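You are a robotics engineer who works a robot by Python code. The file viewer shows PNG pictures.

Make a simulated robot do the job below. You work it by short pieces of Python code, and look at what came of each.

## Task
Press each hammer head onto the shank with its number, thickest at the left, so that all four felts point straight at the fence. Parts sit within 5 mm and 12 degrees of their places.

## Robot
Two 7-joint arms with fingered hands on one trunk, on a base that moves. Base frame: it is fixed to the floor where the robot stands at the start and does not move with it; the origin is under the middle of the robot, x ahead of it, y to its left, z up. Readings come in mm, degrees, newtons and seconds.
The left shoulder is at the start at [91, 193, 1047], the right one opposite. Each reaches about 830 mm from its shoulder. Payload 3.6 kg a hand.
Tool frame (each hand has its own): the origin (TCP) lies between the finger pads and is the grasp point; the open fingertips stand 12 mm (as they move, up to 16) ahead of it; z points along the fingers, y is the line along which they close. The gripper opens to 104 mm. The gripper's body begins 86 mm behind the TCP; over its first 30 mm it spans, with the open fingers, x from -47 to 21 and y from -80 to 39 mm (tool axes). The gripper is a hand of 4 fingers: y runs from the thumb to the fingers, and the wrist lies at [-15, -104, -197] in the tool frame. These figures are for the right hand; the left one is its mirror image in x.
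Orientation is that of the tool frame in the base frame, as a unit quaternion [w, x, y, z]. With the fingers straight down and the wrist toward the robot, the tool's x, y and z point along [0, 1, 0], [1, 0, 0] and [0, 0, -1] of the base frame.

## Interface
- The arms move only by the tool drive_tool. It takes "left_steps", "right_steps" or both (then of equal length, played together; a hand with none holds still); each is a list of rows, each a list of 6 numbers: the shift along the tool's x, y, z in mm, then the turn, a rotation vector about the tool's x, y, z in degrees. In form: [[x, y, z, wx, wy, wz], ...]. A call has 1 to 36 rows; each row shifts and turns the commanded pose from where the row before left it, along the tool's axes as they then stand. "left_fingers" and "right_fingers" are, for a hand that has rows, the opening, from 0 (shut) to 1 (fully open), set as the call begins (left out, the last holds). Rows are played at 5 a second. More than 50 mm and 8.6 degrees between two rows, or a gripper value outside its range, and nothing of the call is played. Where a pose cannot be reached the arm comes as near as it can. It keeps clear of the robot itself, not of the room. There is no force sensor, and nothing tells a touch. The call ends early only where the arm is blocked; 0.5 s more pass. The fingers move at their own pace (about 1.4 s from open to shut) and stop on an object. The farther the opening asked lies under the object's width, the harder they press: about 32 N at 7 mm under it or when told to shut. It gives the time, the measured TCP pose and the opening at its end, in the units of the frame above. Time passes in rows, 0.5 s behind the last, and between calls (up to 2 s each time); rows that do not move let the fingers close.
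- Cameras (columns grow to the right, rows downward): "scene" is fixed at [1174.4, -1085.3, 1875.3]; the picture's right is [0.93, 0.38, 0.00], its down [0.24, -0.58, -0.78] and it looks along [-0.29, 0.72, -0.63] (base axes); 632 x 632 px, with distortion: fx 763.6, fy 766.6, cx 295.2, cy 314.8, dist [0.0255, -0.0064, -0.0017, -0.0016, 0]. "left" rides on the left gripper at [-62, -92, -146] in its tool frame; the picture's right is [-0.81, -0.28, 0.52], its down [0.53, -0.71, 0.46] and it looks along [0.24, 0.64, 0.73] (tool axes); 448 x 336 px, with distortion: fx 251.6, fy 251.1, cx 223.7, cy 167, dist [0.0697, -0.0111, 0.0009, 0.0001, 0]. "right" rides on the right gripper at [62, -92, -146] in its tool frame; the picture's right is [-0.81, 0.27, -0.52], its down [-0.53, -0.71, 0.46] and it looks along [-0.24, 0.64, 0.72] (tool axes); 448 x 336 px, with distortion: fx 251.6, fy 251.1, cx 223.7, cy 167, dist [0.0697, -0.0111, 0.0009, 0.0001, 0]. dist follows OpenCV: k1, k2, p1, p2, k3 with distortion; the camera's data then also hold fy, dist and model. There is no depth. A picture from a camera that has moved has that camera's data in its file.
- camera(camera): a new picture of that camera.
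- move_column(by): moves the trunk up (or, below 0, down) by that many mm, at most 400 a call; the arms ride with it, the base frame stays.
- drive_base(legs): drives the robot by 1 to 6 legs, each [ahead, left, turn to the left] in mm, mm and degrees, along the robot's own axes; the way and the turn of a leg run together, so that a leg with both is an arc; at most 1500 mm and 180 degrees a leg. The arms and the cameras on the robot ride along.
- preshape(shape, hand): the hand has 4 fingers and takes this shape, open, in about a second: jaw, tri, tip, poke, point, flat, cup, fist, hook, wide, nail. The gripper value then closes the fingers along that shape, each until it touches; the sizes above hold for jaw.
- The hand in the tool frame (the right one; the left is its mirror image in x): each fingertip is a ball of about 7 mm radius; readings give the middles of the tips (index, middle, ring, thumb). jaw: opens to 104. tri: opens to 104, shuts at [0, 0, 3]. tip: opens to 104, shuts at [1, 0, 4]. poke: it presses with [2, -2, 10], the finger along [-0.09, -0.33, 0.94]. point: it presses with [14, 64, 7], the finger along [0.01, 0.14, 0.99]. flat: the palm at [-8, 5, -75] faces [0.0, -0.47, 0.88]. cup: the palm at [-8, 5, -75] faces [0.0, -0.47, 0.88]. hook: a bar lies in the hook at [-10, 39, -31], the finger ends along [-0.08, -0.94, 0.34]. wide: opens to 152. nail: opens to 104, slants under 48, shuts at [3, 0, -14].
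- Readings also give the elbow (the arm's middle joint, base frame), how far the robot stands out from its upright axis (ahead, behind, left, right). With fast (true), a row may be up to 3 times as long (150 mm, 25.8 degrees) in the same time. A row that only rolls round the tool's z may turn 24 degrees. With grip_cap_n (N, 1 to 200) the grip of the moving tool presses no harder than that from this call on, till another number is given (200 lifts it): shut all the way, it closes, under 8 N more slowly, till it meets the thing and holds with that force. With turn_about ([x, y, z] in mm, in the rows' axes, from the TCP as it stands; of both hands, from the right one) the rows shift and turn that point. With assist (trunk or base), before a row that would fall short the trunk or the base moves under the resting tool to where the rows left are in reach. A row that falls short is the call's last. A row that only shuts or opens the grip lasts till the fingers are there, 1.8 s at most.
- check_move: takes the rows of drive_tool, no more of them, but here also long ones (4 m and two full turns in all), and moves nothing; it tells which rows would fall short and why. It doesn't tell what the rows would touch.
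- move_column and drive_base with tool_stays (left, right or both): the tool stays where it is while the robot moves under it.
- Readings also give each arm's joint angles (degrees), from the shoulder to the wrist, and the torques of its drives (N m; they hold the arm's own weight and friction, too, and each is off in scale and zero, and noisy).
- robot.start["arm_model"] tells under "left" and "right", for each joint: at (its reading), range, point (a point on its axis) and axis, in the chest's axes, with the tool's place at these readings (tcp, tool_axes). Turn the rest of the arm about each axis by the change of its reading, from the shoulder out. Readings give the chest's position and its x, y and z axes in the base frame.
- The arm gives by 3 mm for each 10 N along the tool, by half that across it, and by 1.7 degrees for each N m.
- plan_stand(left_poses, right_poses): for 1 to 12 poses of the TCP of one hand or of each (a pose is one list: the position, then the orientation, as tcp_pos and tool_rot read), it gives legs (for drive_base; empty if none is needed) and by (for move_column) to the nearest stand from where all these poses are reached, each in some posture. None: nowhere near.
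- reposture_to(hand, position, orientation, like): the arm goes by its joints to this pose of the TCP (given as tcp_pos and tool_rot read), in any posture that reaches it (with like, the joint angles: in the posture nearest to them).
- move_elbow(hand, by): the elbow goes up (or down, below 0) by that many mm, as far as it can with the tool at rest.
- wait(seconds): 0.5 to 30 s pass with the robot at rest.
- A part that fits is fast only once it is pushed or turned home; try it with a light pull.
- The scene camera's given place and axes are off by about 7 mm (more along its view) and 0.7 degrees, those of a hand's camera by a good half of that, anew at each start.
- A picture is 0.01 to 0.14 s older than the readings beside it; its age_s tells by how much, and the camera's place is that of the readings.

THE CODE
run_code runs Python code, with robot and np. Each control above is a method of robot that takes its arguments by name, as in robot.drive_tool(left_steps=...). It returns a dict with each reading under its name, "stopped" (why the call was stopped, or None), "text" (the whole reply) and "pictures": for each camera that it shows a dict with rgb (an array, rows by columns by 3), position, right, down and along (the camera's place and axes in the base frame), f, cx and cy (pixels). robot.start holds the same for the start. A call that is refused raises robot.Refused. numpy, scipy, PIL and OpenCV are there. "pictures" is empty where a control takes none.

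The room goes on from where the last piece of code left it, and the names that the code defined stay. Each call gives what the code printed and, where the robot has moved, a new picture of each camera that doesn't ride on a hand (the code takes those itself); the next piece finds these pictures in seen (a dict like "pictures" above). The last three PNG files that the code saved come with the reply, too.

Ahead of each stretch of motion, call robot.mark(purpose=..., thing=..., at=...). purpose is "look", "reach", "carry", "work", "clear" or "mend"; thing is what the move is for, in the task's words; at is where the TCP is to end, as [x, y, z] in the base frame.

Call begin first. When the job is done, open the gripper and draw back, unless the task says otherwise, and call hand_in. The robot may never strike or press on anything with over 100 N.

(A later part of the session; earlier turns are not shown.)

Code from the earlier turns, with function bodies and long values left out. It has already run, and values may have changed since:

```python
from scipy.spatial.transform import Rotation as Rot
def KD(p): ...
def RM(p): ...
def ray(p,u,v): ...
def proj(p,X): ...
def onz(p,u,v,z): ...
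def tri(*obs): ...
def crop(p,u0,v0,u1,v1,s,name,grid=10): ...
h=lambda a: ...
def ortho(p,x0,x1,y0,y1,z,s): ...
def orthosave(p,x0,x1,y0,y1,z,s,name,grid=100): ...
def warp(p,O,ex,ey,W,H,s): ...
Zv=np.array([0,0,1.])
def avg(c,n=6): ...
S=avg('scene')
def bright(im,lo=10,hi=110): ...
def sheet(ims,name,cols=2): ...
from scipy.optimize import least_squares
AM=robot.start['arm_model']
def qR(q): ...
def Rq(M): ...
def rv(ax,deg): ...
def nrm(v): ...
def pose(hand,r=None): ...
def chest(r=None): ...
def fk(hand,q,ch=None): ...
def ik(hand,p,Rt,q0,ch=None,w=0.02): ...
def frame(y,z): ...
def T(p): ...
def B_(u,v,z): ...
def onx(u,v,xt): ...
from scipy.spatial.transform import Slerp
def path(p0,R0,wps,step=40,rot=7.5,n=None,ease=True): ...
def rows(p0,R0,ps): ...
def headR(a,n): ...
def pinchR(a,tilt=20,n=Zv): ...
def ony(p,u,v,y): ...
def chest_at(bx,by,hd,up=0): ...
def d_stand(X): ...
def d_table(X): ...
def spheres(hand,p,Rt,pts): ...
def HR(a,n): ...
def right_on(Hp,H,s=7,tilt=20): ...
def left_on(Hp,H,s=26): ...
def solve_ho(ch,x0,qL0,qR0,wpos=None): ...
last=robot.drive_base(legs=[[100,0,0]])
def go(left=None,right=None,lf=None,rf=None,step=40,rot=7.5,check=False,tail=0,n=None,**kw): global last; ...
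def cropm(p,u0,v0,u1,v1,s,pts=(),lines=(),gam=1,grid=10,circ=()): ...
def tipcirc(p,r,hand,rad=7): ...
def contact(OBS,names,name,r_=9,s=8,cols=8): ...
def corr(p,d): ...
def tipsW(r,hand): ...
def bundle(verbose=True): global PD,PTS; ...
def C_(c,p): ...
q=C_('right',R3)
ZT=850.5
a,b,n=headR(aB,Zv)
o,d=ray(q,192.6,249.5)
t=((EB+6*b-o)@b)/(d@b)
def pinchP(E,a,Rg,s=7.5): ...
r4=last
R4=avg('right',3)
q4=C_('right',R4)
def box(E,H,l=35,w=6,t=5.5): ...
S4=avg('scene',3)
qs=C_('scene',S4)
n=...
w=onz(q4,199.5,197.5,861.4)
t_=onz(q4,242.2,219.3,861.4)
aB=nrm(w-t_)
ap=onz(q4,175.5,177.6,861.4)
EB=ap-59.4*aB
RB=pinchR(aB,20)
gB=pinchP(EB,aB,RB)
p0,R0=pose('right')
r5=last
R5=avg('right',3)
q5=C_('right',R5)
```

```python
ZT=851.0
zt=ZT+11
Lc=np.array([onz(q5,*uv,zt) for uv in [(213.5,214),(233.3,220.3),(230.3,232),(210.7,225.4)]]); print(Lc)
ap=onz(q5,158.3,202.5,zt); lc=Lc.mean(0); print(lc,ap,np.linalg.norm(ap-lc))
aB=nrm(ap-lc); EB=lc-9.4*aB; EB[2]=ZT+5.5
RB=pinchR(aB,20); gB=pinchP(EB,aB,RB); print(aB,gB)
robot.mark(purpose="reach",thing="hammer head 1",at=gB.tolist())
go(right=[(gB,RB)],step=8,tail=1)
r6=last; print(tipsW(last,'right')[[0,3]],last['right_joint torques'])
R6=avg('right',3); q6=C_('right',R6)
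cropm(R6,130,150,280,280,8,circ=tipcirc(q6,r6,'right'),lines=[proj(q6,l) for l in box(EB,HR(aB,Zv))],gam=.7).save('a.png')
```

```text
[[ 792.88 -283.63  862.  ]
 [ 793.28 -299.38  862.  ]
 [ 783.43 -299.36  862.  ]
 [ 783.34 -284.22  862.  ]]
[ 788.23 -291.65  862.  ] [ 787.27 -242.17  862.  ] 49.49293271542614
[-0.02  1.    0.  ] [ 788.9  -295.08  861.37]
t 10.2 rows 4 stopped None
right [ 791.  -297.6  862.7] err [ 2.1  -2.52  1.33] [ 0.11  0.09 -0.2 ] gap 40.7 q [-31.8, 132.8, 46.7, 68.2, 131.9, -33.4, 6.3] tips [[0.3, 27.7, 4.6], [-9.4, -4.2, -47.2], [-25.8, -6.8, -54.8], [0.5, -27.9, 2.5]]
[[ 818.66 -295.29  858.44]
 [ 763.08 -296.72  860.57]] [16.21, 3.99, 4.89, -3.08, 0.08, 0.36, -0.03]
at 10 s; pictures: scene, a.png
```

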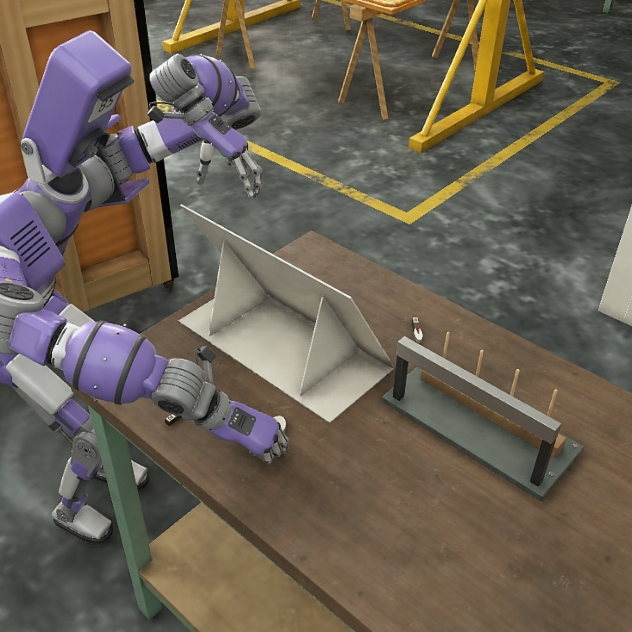

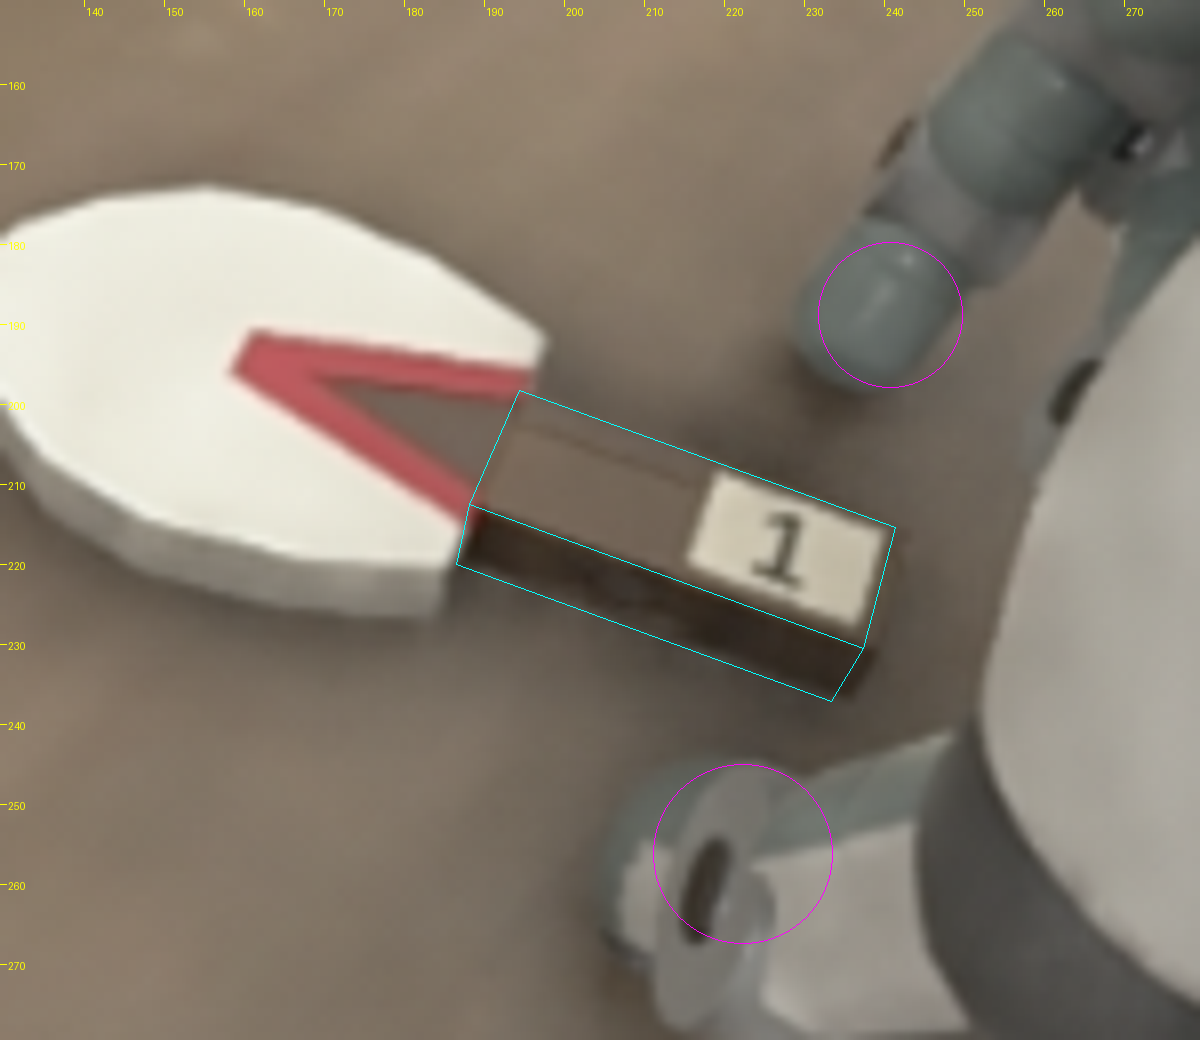

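```python
def nudge(hand,dw,f=None,zeros=0,nrows=1,rotw=None,**kw):
    global last
    p,Rm=pose(hand); d=Rm.T@np.array(dw,float)/nrows; w=Rm.T@np.array(rotw if rotw is not None else [0,0,0],float)/nrows
    a={hand+'_steps':[[float(x) for x in np.r_[d,w]]]*nrows+[[0.]*6]*zeros}
    if f is not None: a[hand+'_fingers']=f
    last=robot.drive_tool(**a,**kw)
    print('t',last['time'],'stopped',last['stopped'],hand,last[hand+'_tcp_pos'],'gap',last[hand+'_finger_gap'],'tips',last[hand+'_fingertips'],'tq',last[hand+'_joint torques'])
    return last
nudge('right',[-1.8,1.5,-1.2],f=0.0,zeros=3,grip_cap_n=20)
r7=last
R7=avg('right',3); q7=C_('right',R7)
cropm(R7,130,150,280,280,8,circ=tipcirc(q7,r7,'right'),lines=[proj(q7,l) for l in box(EB,HR(aB,Zv))],gam=.7).save('a.png')
```

```text
t 11.5 stopped None right [787.0, -293.2, 863.4] gap 12.4 tips [[0.9, 11.2, 5.0], [-9.4, -4.2, -47.2], [-25.8, -6.8, -54.8], [1.9, -19.0, 3.5]] tq [13.97, 3.78, 3.83, -2.44, -0.08, 0.33, -0.07]
at 12 s; pictures: scene, a.png
```

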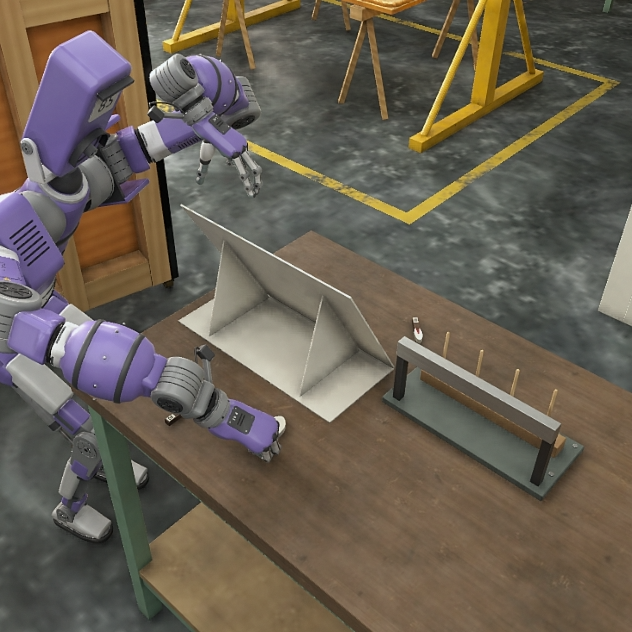

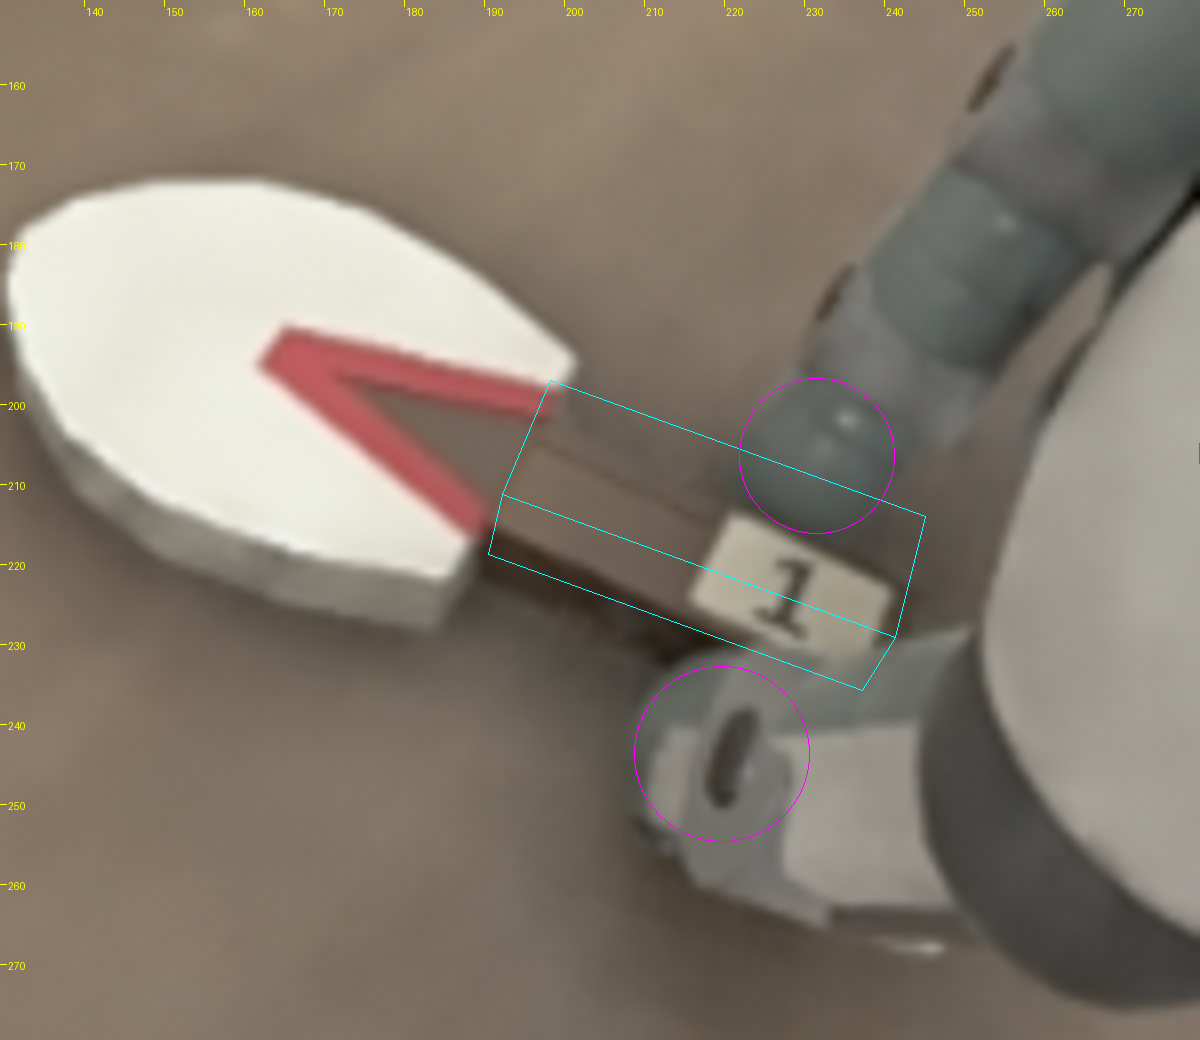

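```python
p0,R0=pose('right')
robot.mark(purpose="carry",thing="hammer head 1",at=(p0+[-10,0,50]).tolist())
go(right=[(p0+[0,0,15],R0),(p0+[-10,0,50],R0)],step=14)
r8=last
R8=avg('right',3); q8=C_('right',R8)
cropm(R8,110,150,270,280,8,circ=tipcirc(q8,r8,'right'),gam=.6).save('a.png')
```

```text
t 13.0 rows 5 stopped None
right [ 778.1 -294.7  909.1] err [ 1.1 -1.5 -4.3] [0. 0. 0.] gap 3.3 q [-23.9, 131.3, 44.8, 72.2, 129.5, -37.4, 10.6] tips [[0.8, 6.2, 4.0], [-9.2, -4.0, -56.7], [-24.6, -5.7, -63.6], [1.0, -15.3, 2.7]]
at 13 s; pictures: scene, a.png
```

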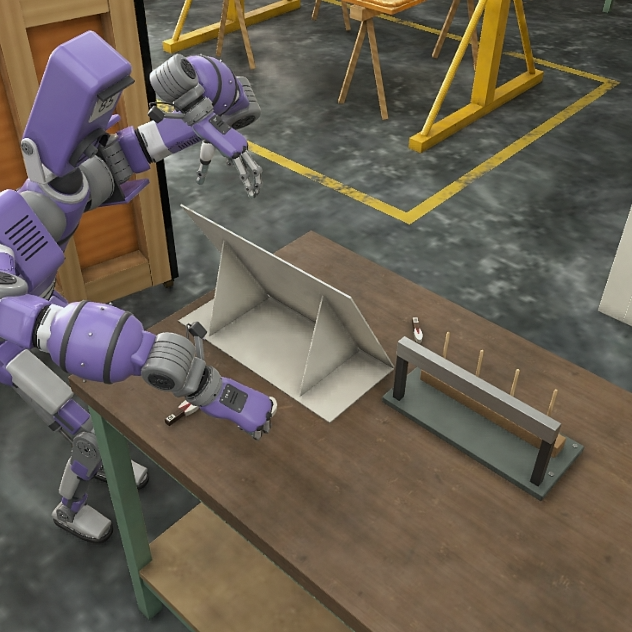

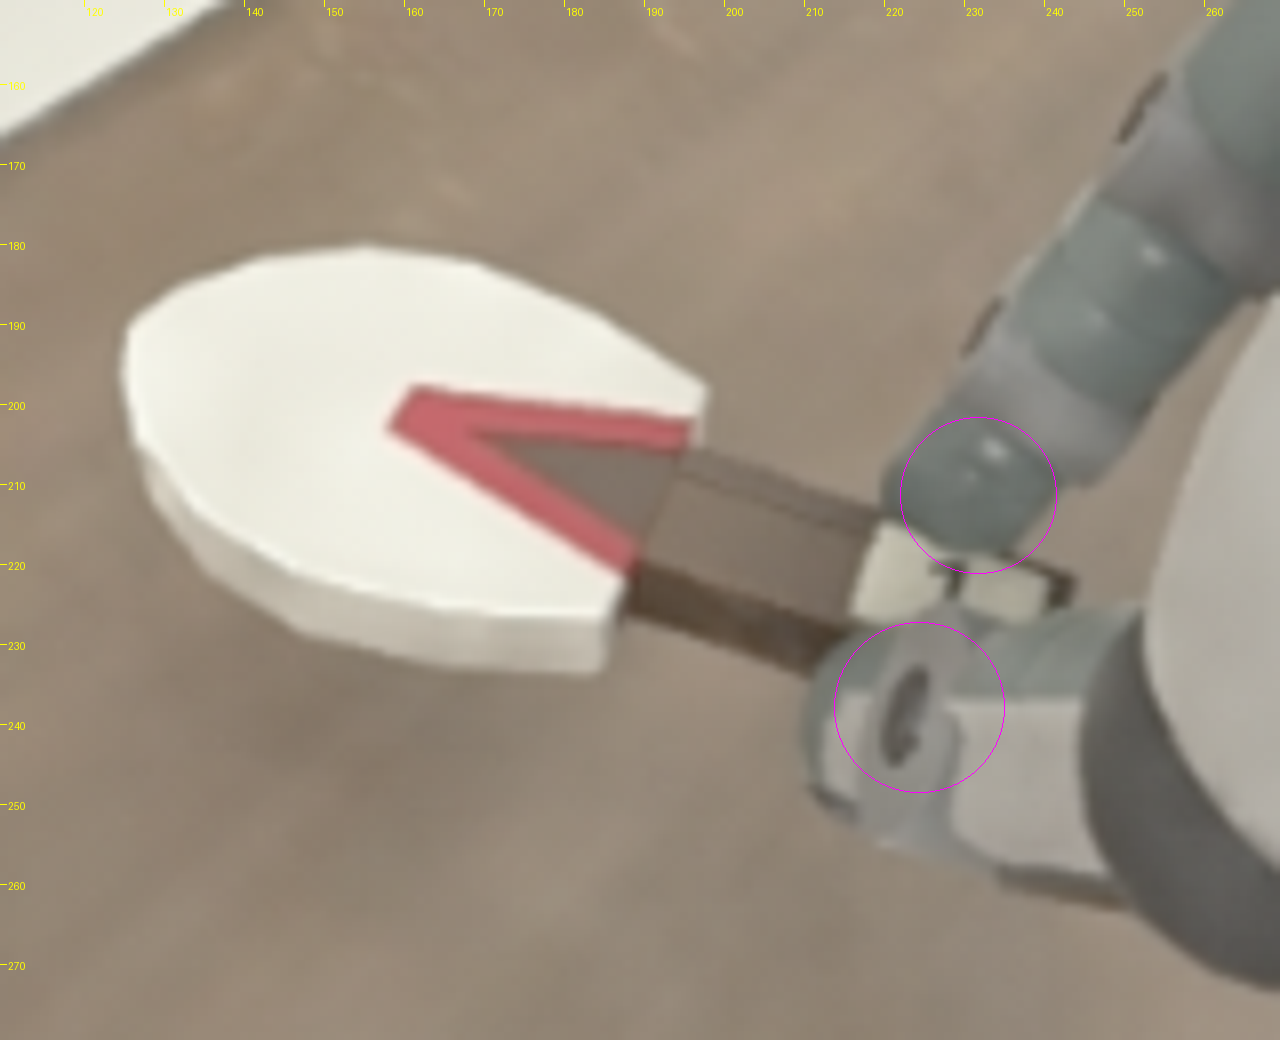

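```python
def px(x,y,u0,v0,s=8): return (x/s+u0-.5,y/s+v0-.5)
f5=dict(ra1=(243,405),ra2=(221,447),fb1=(517,398),fb2=(428,625),rb1=(505,432),rb2=(446,582),v1=(200,271),v2=(297,284),te2=(824,686),l1=(672,517),l2=(831,567),l3=(808,661),l4=(650,608))
HB=HR(aB,Zv); E0=lc-10.5*aB; E0[2]=zt-5.5
MB={k:(onz(q5,*px(*v,130,150),zt)-E0)@HB for k,v in f5.items()}
MB['fb2l']=MB['fb2']*[1,1,-1]
for k,v in MB.items(): print(k,v)
def pnp(views,M,E,H,prior=None):
    """views: [(pic,{name:(u,v)})]"""
    def f(x):
        Hh=Rot.from_rotvec(x[3:]/50).as_matrix()@H; r_=[]
        for p,ob in views: r_.append((proj(p,[E+x[:3]+Hh@M[k] for k in ob])-np.array(list(ob.values()))).ravel()/.35)
        if prior is not None: r_.append(x/np.array(prior))
        return np.concatenate(r_)
    s=least_squares(f,np.zeros(6),loss='soft_l1',f_scale=2); sd=np.sqrt(np.diag(np.linalg.inv(s.jac.T@s.jac)))
    print('rms px %.2f'%(np.sqrt((s.fun**2).mean())*.35),'sd',sd[:3],np.degrees(sd[3:]/50))
    return E+s.x[:3],Rot.from_rotvec(s.x[3:]/50).as_matrix()@H
f8=dict(ra1=(412,384),ra2=(386,430),fb1=(709,386),fb2=(607,617),fb2l=(602,673),rb1=(696,422),rb2=(625,576),v1=(370,244),v2=(476,262),l1=(882,521),l4=(850,610))
E8,H8=pnp([(q8,{k:px(*v,110,150) for k,v in f8.items()})],MB,E0+[-10,0,47],HB)
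print(E8,H8); print('tips in head frame',(tipsW(r8,'right')[[0,3]]-E8)@H8)
print(robot.camera(camera='right')['text'][:100])
S8=avg('scene',3); cropm(S8,200,370,320,470,8,circ=tipcirc(C_('scene',S8),r8,'right')).save('a.png')
```

```text
ra1 [59.7  -2.24  5.5 ]
ra2 [59.85  2.49  5.5 ]
fb1 [ 36.05 -11.82   5.5 ]
fb2 [36.43 12.81  5.5 ]
rb1 [35.99 -7.88  5.5 ]
rb2 [36.26  8.44  5.5 ]
v1 [ 69.08 -14.56   5.5 ]
v2 [ 60.05 -16.48   5.5 ]
te2 [0.79 6.83 5.5 ]
l1 [18.4 -4.7  5.5]
l2 [ 2.6  -4.85  5.5 ]
l3 [2.72 4.99 5.5 ]
l4 [17.96  4.81  5.5 ]
fb2l [36.43 12.81 -5.5 ]
rms px 0.44 sd [0.77 0.17 1.45] [0.92 1.15 0.43]
[ 772.78 -303.03  903.7 ] [[-0.03 -1.    0.04]
 [ 1.   -0.03  0.03]
 [-0.03  0.04  1.  ]]
tips in head frame [[ 10.15 -11.68   2.66]
 [ 10.16   9.85   3.13]]
taken
at 13 s; pictures: a.png
```

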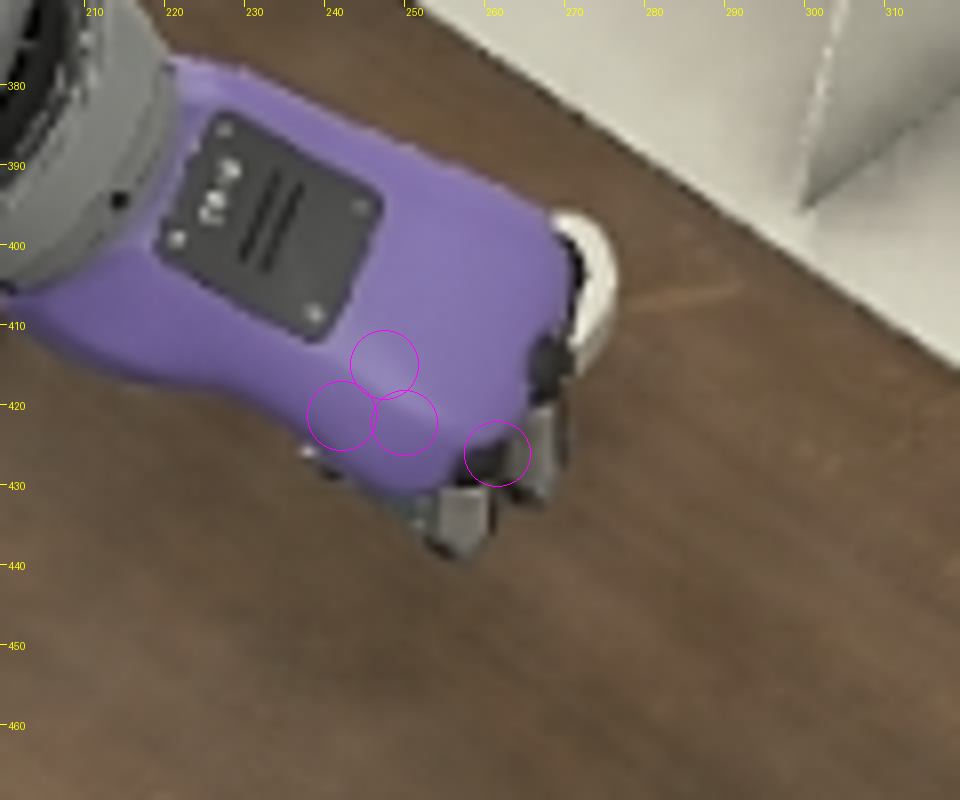

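```python
pr,Rr=pose('right',r8); GR=(Rr.T@(E8-pr),Rr.T@H8); print(GR)
def right_on(Hp,H,**k):
    Rr=H@GR[1].T; return Hp-Rr@GR[0],Rr
def left_on(Hp,H,s=26):
    Rl=frame(-H[:,2],H[:,1]); return Hp+s*H[:,0]-Rl@np.array([0,-2,3.3]),Rl
def solve_ho(ch,x0,qL0,qR0,extra=None):
    rgL=np.array(AM['left']['range']);rgR=np.array(AM['right']['range'])
    hd=ch[0]+ch[1]@np.array([10,0,330])
    def f(x):
        qL,qr=x[:7],x[7:]
        pl,Rl,ptl=fk('left',qL,ch); pr,Rr,ptr=fk('right',qr,ch)
        H=Rr@GR[1]; Hp=pr+Rr@GR[0]
        p1,R1_=left_on(Hp,H)
        res=[(pl-p1),np.degrees(Rot.from_matrix(Rl@R1_.T).as_rotvec())*3,.02*(qL-qL0),.02*(qr-qR0)]
        for q,rg in((qL,rgL),(qr,rgR)): res.append(.5*np.maximum(0,22-np.minimum(q-rg[:,0],rg[:,1]-q)))
        for hand,p,Rt,pts in(('left',pl,Rl,ptl),('right',pr,Rr,ptr),('left',pl-60*Rl[:,2],Rl,ptl-60*Rl[:,2])):
            X,rad=spheres(hand,p,Rt,pts); res.append(.3*np.maximum(0,rad+50-d_stand(X))); res.append(.3*np.maximum(0,rad+45-d_table(X)))
            res.append(.3*np.maximum(0,rad+130-np.linalg.norm(X-hd,axis=1))); res.append(.3*np.maximum(0,rad[:9]+200-np.linalg.norm(X[:9]-ch[0]-ch[1]@np.array([0,0,30]),axis=1)))
        t=T(pl); res.append([.05*max(0,90-t[0]),.05*max(0,90-t[1]),.01*(t[2]-950)])
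        if extra: res.append(extra(Hp,H,pl,Rl,pr,Rr))
        return np.concatenate(res)
    s=least_squares(f,x0,max_nfev=80); x=s.x
    pr,Rr,_=fk('right',x[7:],ch)
    return s.cost,x,pr+Rr@GR[0],Rr@GR[1]
ch=chest(); qL0=np.array(last['left_joint angles']);qR0=np.array(last['right_joint angles'])
sols=[]
for a_,n_,Hp in [([0,1,0],[-.8,0,.6],[540,-240,1050]),([-.5,.7,-.5],[-.6,0,.8],[560,-240,1100]),([0,1,0],[-1,0,0],[600,-230,1050]),([-.7,.7,0],[-.5,-.5,.7],[550,-240,1080])]:
    H=HR(a_,nrm(n_)); Hp=np.array(Hp,float)
    ql,_=ik('left',*left_on(Hp,H),qL0,ch); qr,_=ik('right',*right_on(Hp,H),qR0,ch)
    so=solve_ho(ch,np.r_[ql,qr],qL0,qR0); sols.append(so); print(so[0],so[1],so[2],so[3].T.ravel())
    print('   elbow/wrist L',fk('left',so[1][:7])[2][[3,5]].ravel(),'R',fk('right',so[1][7:])[2][[3,5]].ravel())
```

```text
(array([-9.61, -5.43,  2.24]), array([[ 0.93,  0.  ,  0.37],
       [-0.01, -1.  ,  0.04],
       [ 0.37, -0.04, -0.93]]))
4.549962122710518 [141.89  -1.17 -62.74  69.    92.25 -76.67  95.29   3.48  92.06  70.81 122.02 106.13 -39.19 -22.19] [ 601.14 -257.93 1164.69] [-0.24  0.68 -0.69 -0.37 -0.73 -0.58 -0.9   0.12  0.42]
   elbow/wrist L [ 485.8   159.69 1146.94  572.92  -72.62 1296.01] R [ 219.57 -504.05 1073.91  419.36 -367.23 1232.58]
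4.549962123226853 [141.89  -1.17 -62.74  69.    92.25 -76.67  95.29   3.48  92.06  70.81 122.02 106.13 -39.19 -22.19] [ 601.14 -257.93 1164.69] [-0.24  0.68 -0.69 -0.37 -0.73 -0.58 -0.9   0.12  0.42]
   elbow/wrist L [ 485.8   159.69 1146.94  572.92  -72.62 1296.01] R [ 219.57 -504.05 1073.91  419.36 -367.23 1232.58]
4.595505824004159 [142.88  -1.14 -66.41  69.9   88.74 -72.4   95.03   0.89  89.5   68.39 122.05 108.64 -31.2  -32.17] [ 615.11 -265.44 1157.23] [-0.18  0.68 -0.71 -0.29 -0.73 -0.62 -0.94  0.09  0.33]
   elbow/wrist L [ 484.52  159.09 1150.44  569.35  -82.02 1286.27] R [ 213.57 -505.46 1060.09  429.92 -379.4  1205.38]
4.549962124161932 [141.89  -1.17 -62.74  69.    92.25 -76.67  95.29   3.48  92.06  70.81 122.02 106.13 -39.19 -22.19] [ 601.14 -257.93 1164.69] [-0.24  0.68 -0.69 -0.37 -0.73 -0.58 -0.9   0.12  0.42]
   elbow/wrist L [ 485.8   159.69 1146.94  572.92  -72.61 1296.01] R [ 219.57 -504.05 1073.91  419.36 -367.23 1232.58]
at 13 s; pictures: none, as the robot has not moved
```

```python
def slerp(Ra,Rb,t): return Slerp([0,1],Rot.from_matrix([Ra,Rb]))(t).as_matrix()
def sim(hand,wps,N=None,show=True,ch=None,q=None,st=None):
    st=st or pose(hand); q=np.array(q if q is not None else last[hand+'_joint angles']); rg=np.array(AM[hand]['range'])
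    for i,(p,Rm) in enumerate(path(*st,wps,n=N)):
        q,e=ik(hand,p,Rm,q,ch); _,_,pts=fk(hand,q,ch); X,rad=spheres(hand,p,Rm,pts)
        if show: print(i,p,'e%.1f'%e,q.round(0),'lim %.0f'%np.minimum(q-rg[:,0],rg[:,1]-q).min(),'stand %.0f'%(d_stand(X)-rad).min(),'elbow',pts[3].round(0))
    return q
_,xs,HpO,HO=sols[0]
pR,RRo=right_on(HpO,HO); pL,RLo=left_on(HpO,HO)
p0,R0=pose('left')
WL=[(np.array([580,70,1185.]),slerp(R0,RLo,.33)),(np.array([620,-70,1215.]),slerp(R0,RLo,.75)),(pL-50*RLo[:,2],RLo)]
p1,R1=pose('right')
WR=[(np.array([700,-300,1040.]),slerp(R1,RRo,.45)),(pR,RRo)]
sim('left',WL); sim('right',WR)
go(left=WL,right=WR,check=True)
```

```text
0 [ 546.29  100.08 1124.39] e0.0 [ 146.   37.  -57.  112.   89. -114.   74.] lim 1 stand 75 elbow [ 432.  360. 1155.]
1 [ 564.26   87.99 1160.9 ] e0.0 [ 148.   34.  -55.  100.   90. -114.   71.] lim 1 stand 79 elbow [ 437.  344. 1167.]
2 [ 579.37   70.89 1184.35] e0.0 [ 149.   30.  -54.   91.   91. -112.   70.] lim 3 stand 83 elbow [ 443.  327. 1174.]
3 [ 593.14   45.18 1196.59] e0.0 [ 149.   26.  -54.   83.   92. -110.   71.] lim 5 stand 79 elbow [ 450.  308. 1178.]
4 [ 606.52    8.08 1206.42] e0.0 [ 149.   21.  -54.   76.   92. -107.   73.] lim 8 stand 72 elbow [ 459.  280. 1183.]
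5 [ 616.47  -33.56 1212.89] e0.0 [ 149.   15.  -54.   70.   92. -103.   75.] lim 12 stand 69 elbow [ 466.  252. 1184.]
6 [ 620.    -72.86 1214.98] e0.0 [148.  11. -53.  66.  92. -99.  78.] lim 16 stand 70 elbow [ 471.  229. 1181.]
7 [ 619.9  -109.47 1211.1 ] e0.0 [147.   7. -53.  64.  92. -96.  81.] lim 19 stand 67 elbow [ 475.  209. 1177.]
8 [ 619.27 -146.27 1201.15] e0.0 [145.   4. -53.  64.  91. -92.  85.] lim 23 stand 70 elbow [ 480.  191. 1167.]
9 [ 617.62 -183.26 1185.98] e0.0 [142.   1. -54.  64.  90. -87.  88.] lim 24 stand 53 elbow [ 485.  174. 1154.]
10 [ 616.26 -201.83 1176.7 ] e0.0 [141.  -1. -54.  64.  89. -85.  90.] lim 22 stand 47 elbow [ 487.  165. 1146.]
0 [ 770.5  -296.15  923.53] e0.0 [-21. 129.  44.  76. 127. -36.  10.] lim 18 stand 109 elbow [ 379. -422. 1147.]
1 [ 755.11 -298.21  951.69] e0.0 [-14. 125.  42.  83. 122. -34.  10.] lim 22 stand 117 elbow [ 353. -438. 1156.]
2 [ 739.46 -299.36  978.81] e0.0 [ -8. 121.  41.  90. 117. -33.   9.] lim 26 stand 124 elbow [ 328. -451. 1159.]
3 [ 723.55 -299.87 1004.75] e0.0 [ -2. 117.  41.  95. 112. -33.   7.] lim 30 stand 130 elbow [ 304. -464. 1156.]
4 [ 707.37 -300.   1029.38] e0.0 [  2. 112.  42. 100. 109. -34.   5.] lim 35 stand 136 elbow [ 283. -475. 1148.]
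5 [ 690.92 -299.42 1052.69] e0.0 [  6. 108.  43. 104. 106. -35.   1.] lim 39 stand 141 elbow [ 265. -485. 1135.]
6 [ 674.22 -295.61 1075.17] e0.0 [ 10. 104.  44. 108. 105. -36.  -3.] lim 36 stand 143 elbow [ 250. -492. 1121.]
7 [ 657.27 -288.71 1096.81] e0.0 [ 13. 100.  46. 111. 104. -38.  -7.] lim 33 stand 143 elbow [ 239. -497. 1108.]
8 [ 640.07 -279.26 1117.53] e0.0 [ 15.  97.  49. 115. 104. -38. -11.] lim 29 stand 140 elbow [ 230. -500. 1097.]
9 [ 622.6  -267.78 1137.24] e0.0 [ 18.  95.  51. 118. 105. -39. -16.] lim 26 stand 137 elbow [ 224. -502. 1087.]
10 [ 604.88 -254.82 1155.84] e0.0 [ 19.  93.  53. 121. 106. -39. -20.] lim 23 stand 134 elbow [ 219. -504. 1080.]
11 [ 595.92 -247.96 1164.69] e0.0 [ 20.  92.  54. 122. 107. -38. -23.] lim 22 stand 133 elbow [ 217. -504. 1077.]
12 rows: every row is in reach
left fingertips at the last pose, as now bent (base frame): [[668.0, -216.0, 1157.0], [665.0, -205.0, 1144.0], [623.0, -144.0, 1195.0], [561.0, -196.0, 1202.0]]
right fingertips at the last pose, as now bent (base frame): [[600.0, -241.0, 1164.0], [555.0, -266.0, 1202.0], [558.0, -279.0, 1213.0], [591.0, -257.0, 1152.0]]
at 13 s; pictures: scene
```

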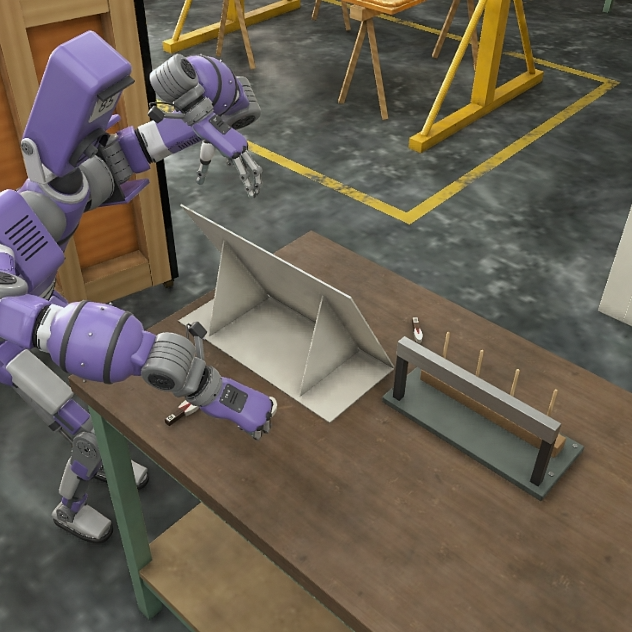

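```python
robot.mark(purpose="carry",thing="hammer head 1",at=pR.tolist())
go(left=WL,right=WR,lf=0.33); print(last['left_elbow'],last['right_elbow'])
r9=last
R9=avg('right',3); L9=avg('left',3); S9=avg('scene',3); qr9=C_('right',R9); ql9=C_('left',L9)
pr,Rr=pose('right'); E9=pr+Rr@GR[0]; H9=Rr@GR[1]
def headlines(q,E,H,M=MB):
    ls=box(E,H,36)+[[E+H@M[k] for k in ('fb1','rb1','ra1','ra2','rb2','fb2')]]
    return [proj(q,l) for l in ls]
cropm(R9,110,100,300,280,7,circ=tipcirc(qr9,r9,'right')+tipcirc(qr9,r9,'left'),lines=headlines(qr9,E9,H9),gam=.7).save('a.png')
cropm(L9,150,130,340,310,7,circ=tipcirc(ql9,r9,'right')+tipcirc(ql9,r9,'left'),lines=headlines(ql9,E9,H9),gam=.7).save('b.png')
sheet([crop(L9,0,0,448,336,2,None,0),crop(R9,0,0,448,336,2,None,0)],'c.png')
```

```text
t 15.9 rows 12 stopped None
left [ 615.8 -202.4 1177.5] err [-0.46 -0.57  0.8 ] [-0.3   0.08 -0.34] gap 33.9 q [144.9, 1.3, -60.7, 63.6, 96.3, -80.3, 89.1] tips [[-8.1, 23.6, 3.8], [7.1, 23.7, 3.6], [24.9, -7.2, -55.6], [0.5, -25.3, 3.1]]
right [ 595.1 -247.6 1164.8] err [-0.82  0.36  0.11] [-0.05 -0.09 -0.06] gap 4.1 q [25.7, 92.5, 48.6, 122.2, 106.8, -38.5, -22.4] tips [[0.8, 6.2, 4.0], [-9.4, -2.9, -58.9], [-25.1, -4.0, -66.4], [3.7, -15.9, 2.9]]
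[480.8, 175.6, 1159.7] [217.1, -503.8, 1073.3]
at 16 s; pictures: scene, a.png, b.png, c.png
```

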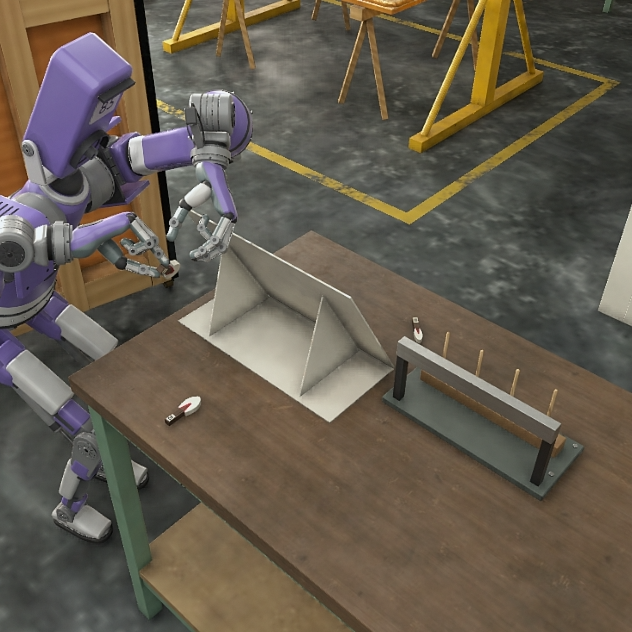

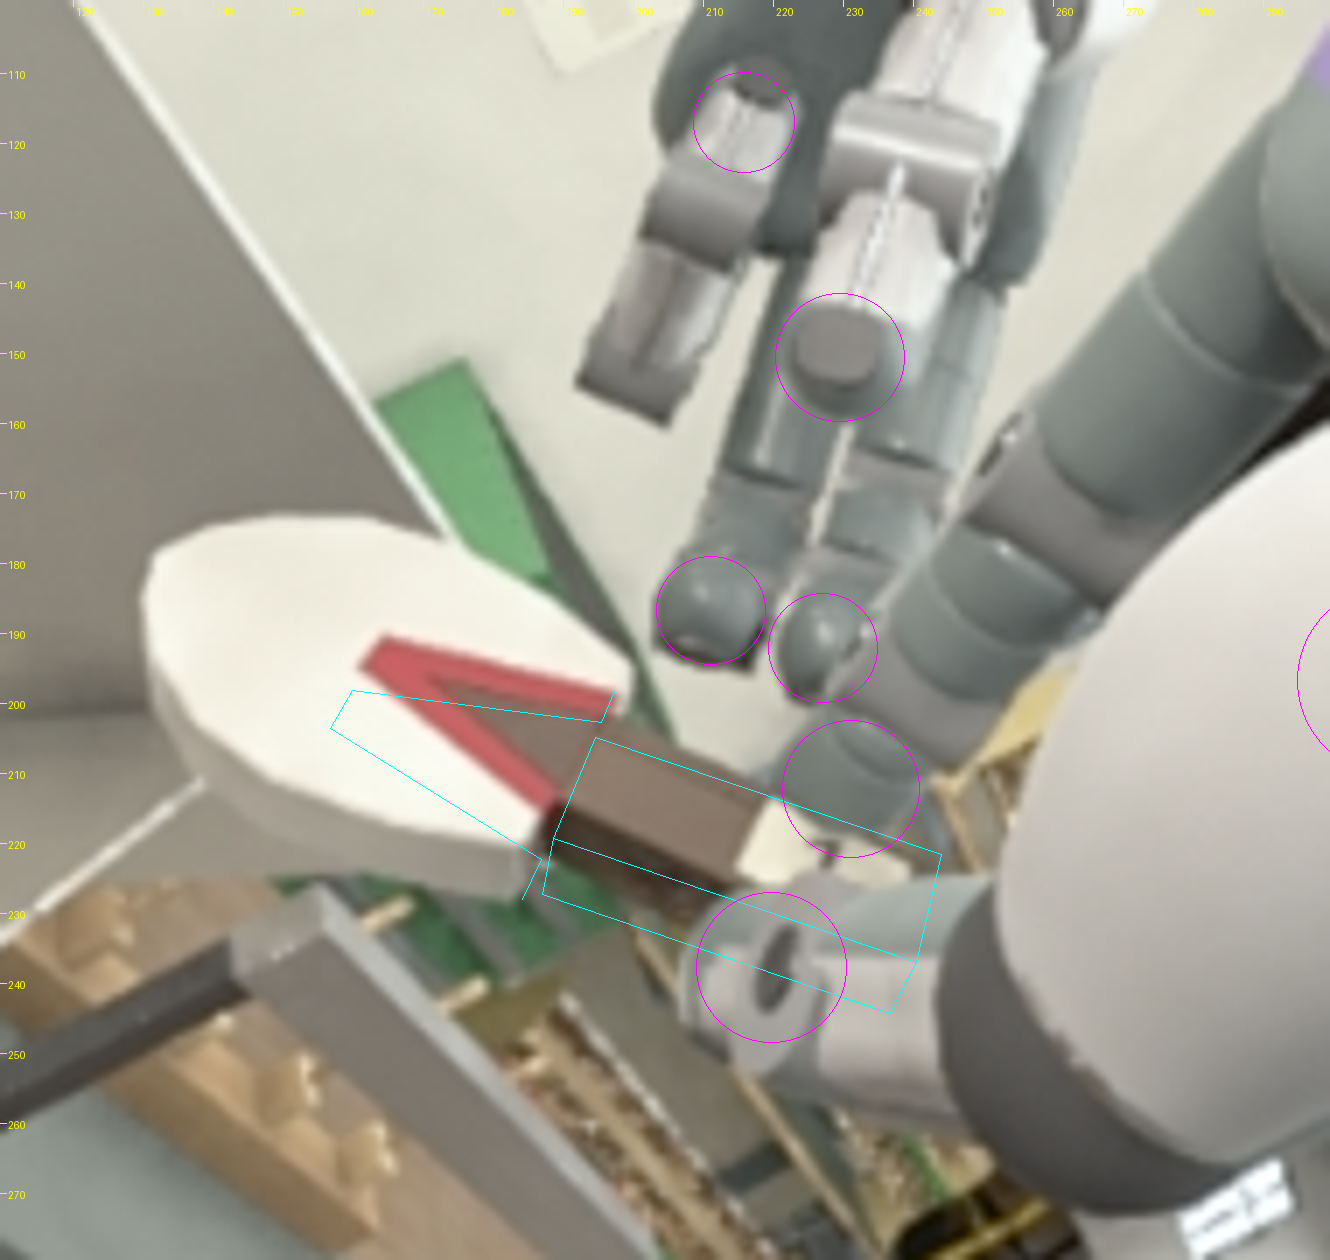

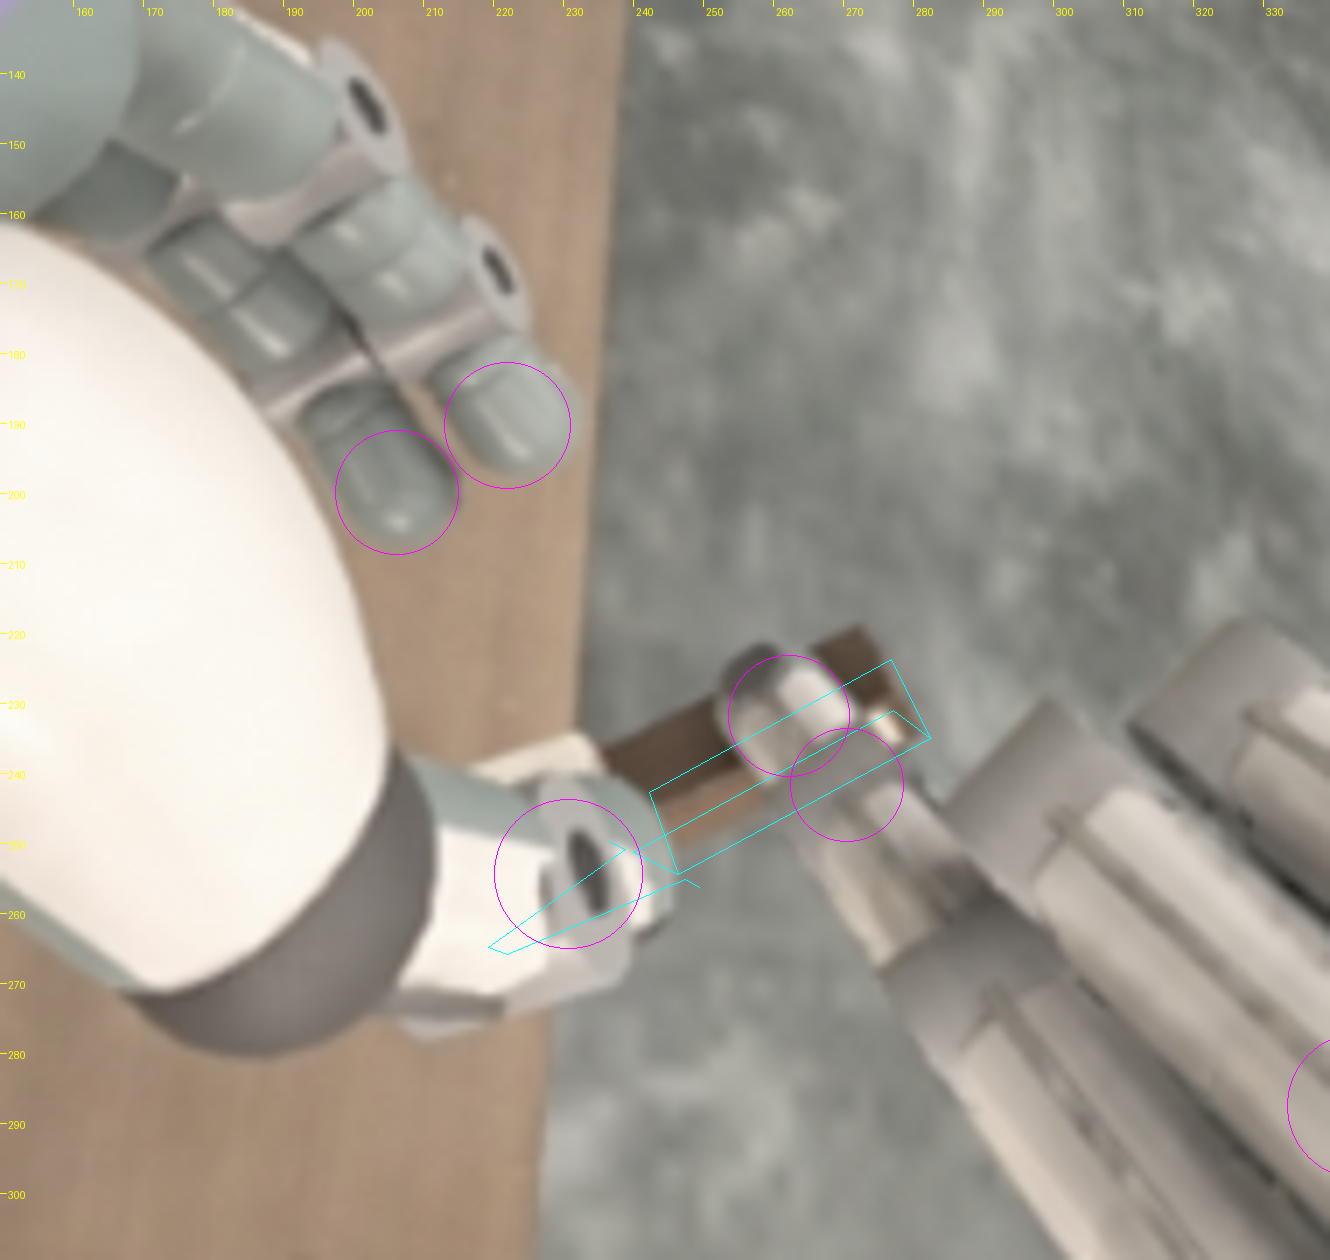

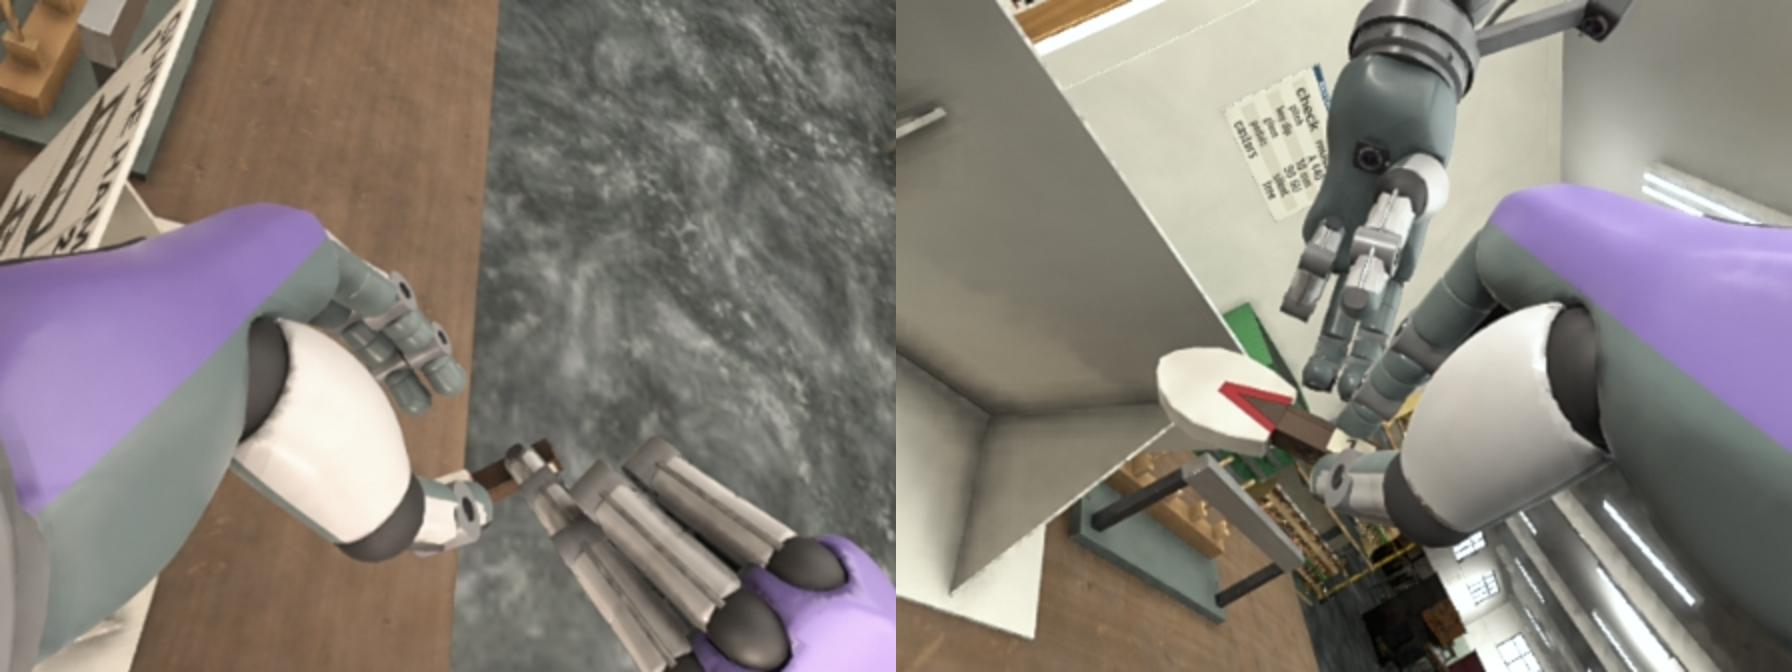

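```python
MB['fb1l']=MB['fb1']*[1,1,-1]; MB['te1l']=np.array([.5,-6.2,-5.5])
f9=dict(ra1=(384,635),ra2=(357,667),fb1=(636,668),fb2=(524,846),fb2l=(516,903),rb1=(617,692),rb2=(545,813),l1=(768,799),l4=(735,862),v1=(275,513),v2=(375,519))
g9=dict(fb1l=(578,733),te1l=(860,624))
vr=(qr9,{k:px(*v,110,100,7) for k,v in f9.items()}); vl=(ql9,{k:px(*v,150,130,7) for k,v in g9.items()})
for vs in ([vr],[vr,vl]):
    E,H=pnp(vs,MB,E9,H9); print((E-E9)@H9,np.degrees(Rot.from_matrix(H9.T@H).as_rotvec()),'right tips',(tipsW(r9,'right')[[0,3]]-E)@H)
print('left tips',(tipsW(r9,'left')[[0,1,3]]-E)@H)
sheet([cropm(R9,140,170,260,260,6,lines=headlines(qr9,E,H),gam=.7),cropm(L9,200,200,320,290,6,lines=headlines(ql9,E,H),gam=.7)],'a.png')
```

```text
rms px 3.15 sd [1.73 0.67 0.39] [0.53 1.58 1.18]
[ 1.13 -1.9  -3.15] [ 2.73 -4.97 -3.69] right tips [[10.11 -8.9   5.43]
 [11.34 13.38  5.46]]
rms px 3.29 sd [0.37 0.25 0.24] [0.41 1.16 0.79]
[ 0.67 -0.09 -0.4 ] [ 2.91 -1.75 -5.91] right tips [[ 10.72 -10.39   3.31]
 [ 11.04  11.93   3.4 ]]
left tips [[ 20.29 -48.49 -23.33]
 [ 35.42 -47.11 -23.96]
 [ 30.41 -46.04  25.22]]
at 16 s; pictures: a.png
```

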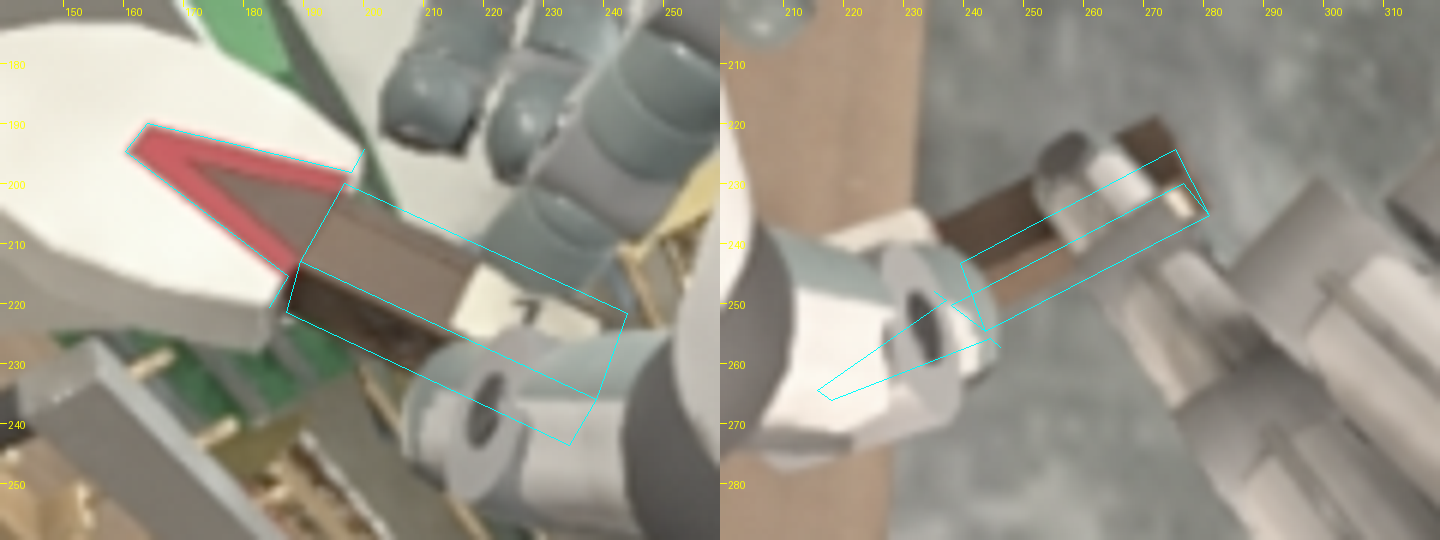

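```python
for p,ob in (vr,vl):
    for k,uv in ob.items(): print(k,proj(p,E+H@MB[k])[0]-uv)
vr2=(qr9,{k:v for k,v in vr[1].items() if k not in('v1','v2')})
for vs in ([vr2],[vr2,vl]):
    E,H=pnp(vs,MB,E9,H9); print((E-E9)@H9,np.degrees(Rot.from_matrix(H9.T@H).as_rotvec()),'right tips',(tipsW(r9,'right')[[0,3]]-E)@H)
print('left tips',(tipsW(r9,'left')[[0,1,3]]-E)@H)
```

```text
ra1 [-0.3  -0.15]
ra2 [-0.15 -0.07]
fb1 [-0.09 -0.59]
fb2 [0.05 0.31]
fb2l [-0.93  0.69]
rb1 [ 0.46 -0.11]
rb2 [ 0.24 -0.01]
l1 [-0.08 -1.67]
l4 [0.23 0.33]
v1 [12.33  0.58]
v2 [10.35  2.99]
fb1l [-0.97  2.01]
te1l [-1.83  0.35]
rms px 0.48 sd [1.48 0.55 0.32] [0.42 1.15 1.15]
[ 0.79 -0.53 -1.45] [ 3.59 -1.35 -6.35] right tips [[10.63 -9.78  4.53]
 [10.78 12.54  4.36]]
rms px 0.56 sd [0.39 0.23 0.23] [0.44 1.04 0.76]
[0.56 0.44 0.04] [ 4.38  0.18 -7.3 ] right tips [[ 11.03 -10.57   3.52]
 [ 10.79  11.74   3.09]]
left tips [[ 22.47 -49.02 -21.86]
 [ 37.57 -47.26 -22.01]
 [ 30.85 -45.19  26.93]]
at 16 s; pictures: none, as the robot has not moved
```

```python
def left_on(Hp,H,s=26,yo=-1):
    Rl=frame(-H[:,2],H[:,1]); return Hp+s*H[:,0]-Rl@np.array([0,yo,3.5]),Rl
E9,H9=E,H
H9=Rot.from_rotvec(H9[:,0]*np.radians(-0.5)).as_matrix()@H9
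pL,RLo=left_on(E9,H9)
robot.mark(purpose="reach",thing="hammer head 1",at=pL.tolist())
go(left=[(pL-25*RLo[:,2],RLo),(pL,RLo)],step=13,rot=4); 
r10=last
R10=avg('right',3); L10=avg('left',3); qr10=C_('right',R10); ql10=C_('left',L10)
pr9,Rr9=pose('right',r9); GR=(Rr9.T@(E9-pr9),Rr9.T@H9)
pr,Rr=pose('right'); E=pr+Rr@GR[0]; H=Rr@GR[1]
print('left tips',(tipsW(last,'left')[[0,1,3]]-E)@H, last['right_fingertips'])
sheet([cropm(R10,130,150,270,280,6,circ=tipcirc(qr10,last,'left'),lines=headlines(qr10,E,H),gam=.7),cropm(L10,170,150,310,280,6,circ=tipcirc(ql10,last,'right'),lines=headlines(ql10,E,H),gam=.7)],'a.png')
```

```text
t 17.4 rows 5 stopped None
left [ 597.6 -235.  1151.9] err [-0.06  0.66  2.08] [ 0.14 -0.11  0.52] gap 33.7 q [149.6, -4.4, -71.0, 56.4, 106.4, -78.7, 82.7] tips [[-8.1, 23.6, 3.8], [7.1, 23.7, 3.6], [24.9, -7.2, -55.6], [0.5, -25.3, 3.1]]
left tips [[ 16.75  -1.64 -23.34]
 [ 31.95  -1.82 -23.38]
 [ 25.16  -1.92  25.59]] [[0.8, 6.2, 4.0], [-9.4, -2.9, -58.9], [-25.1, -4.0, -66.4], [2.4, -15.7, 2.5]]
at 17 s; pictures: scene, a.png
```

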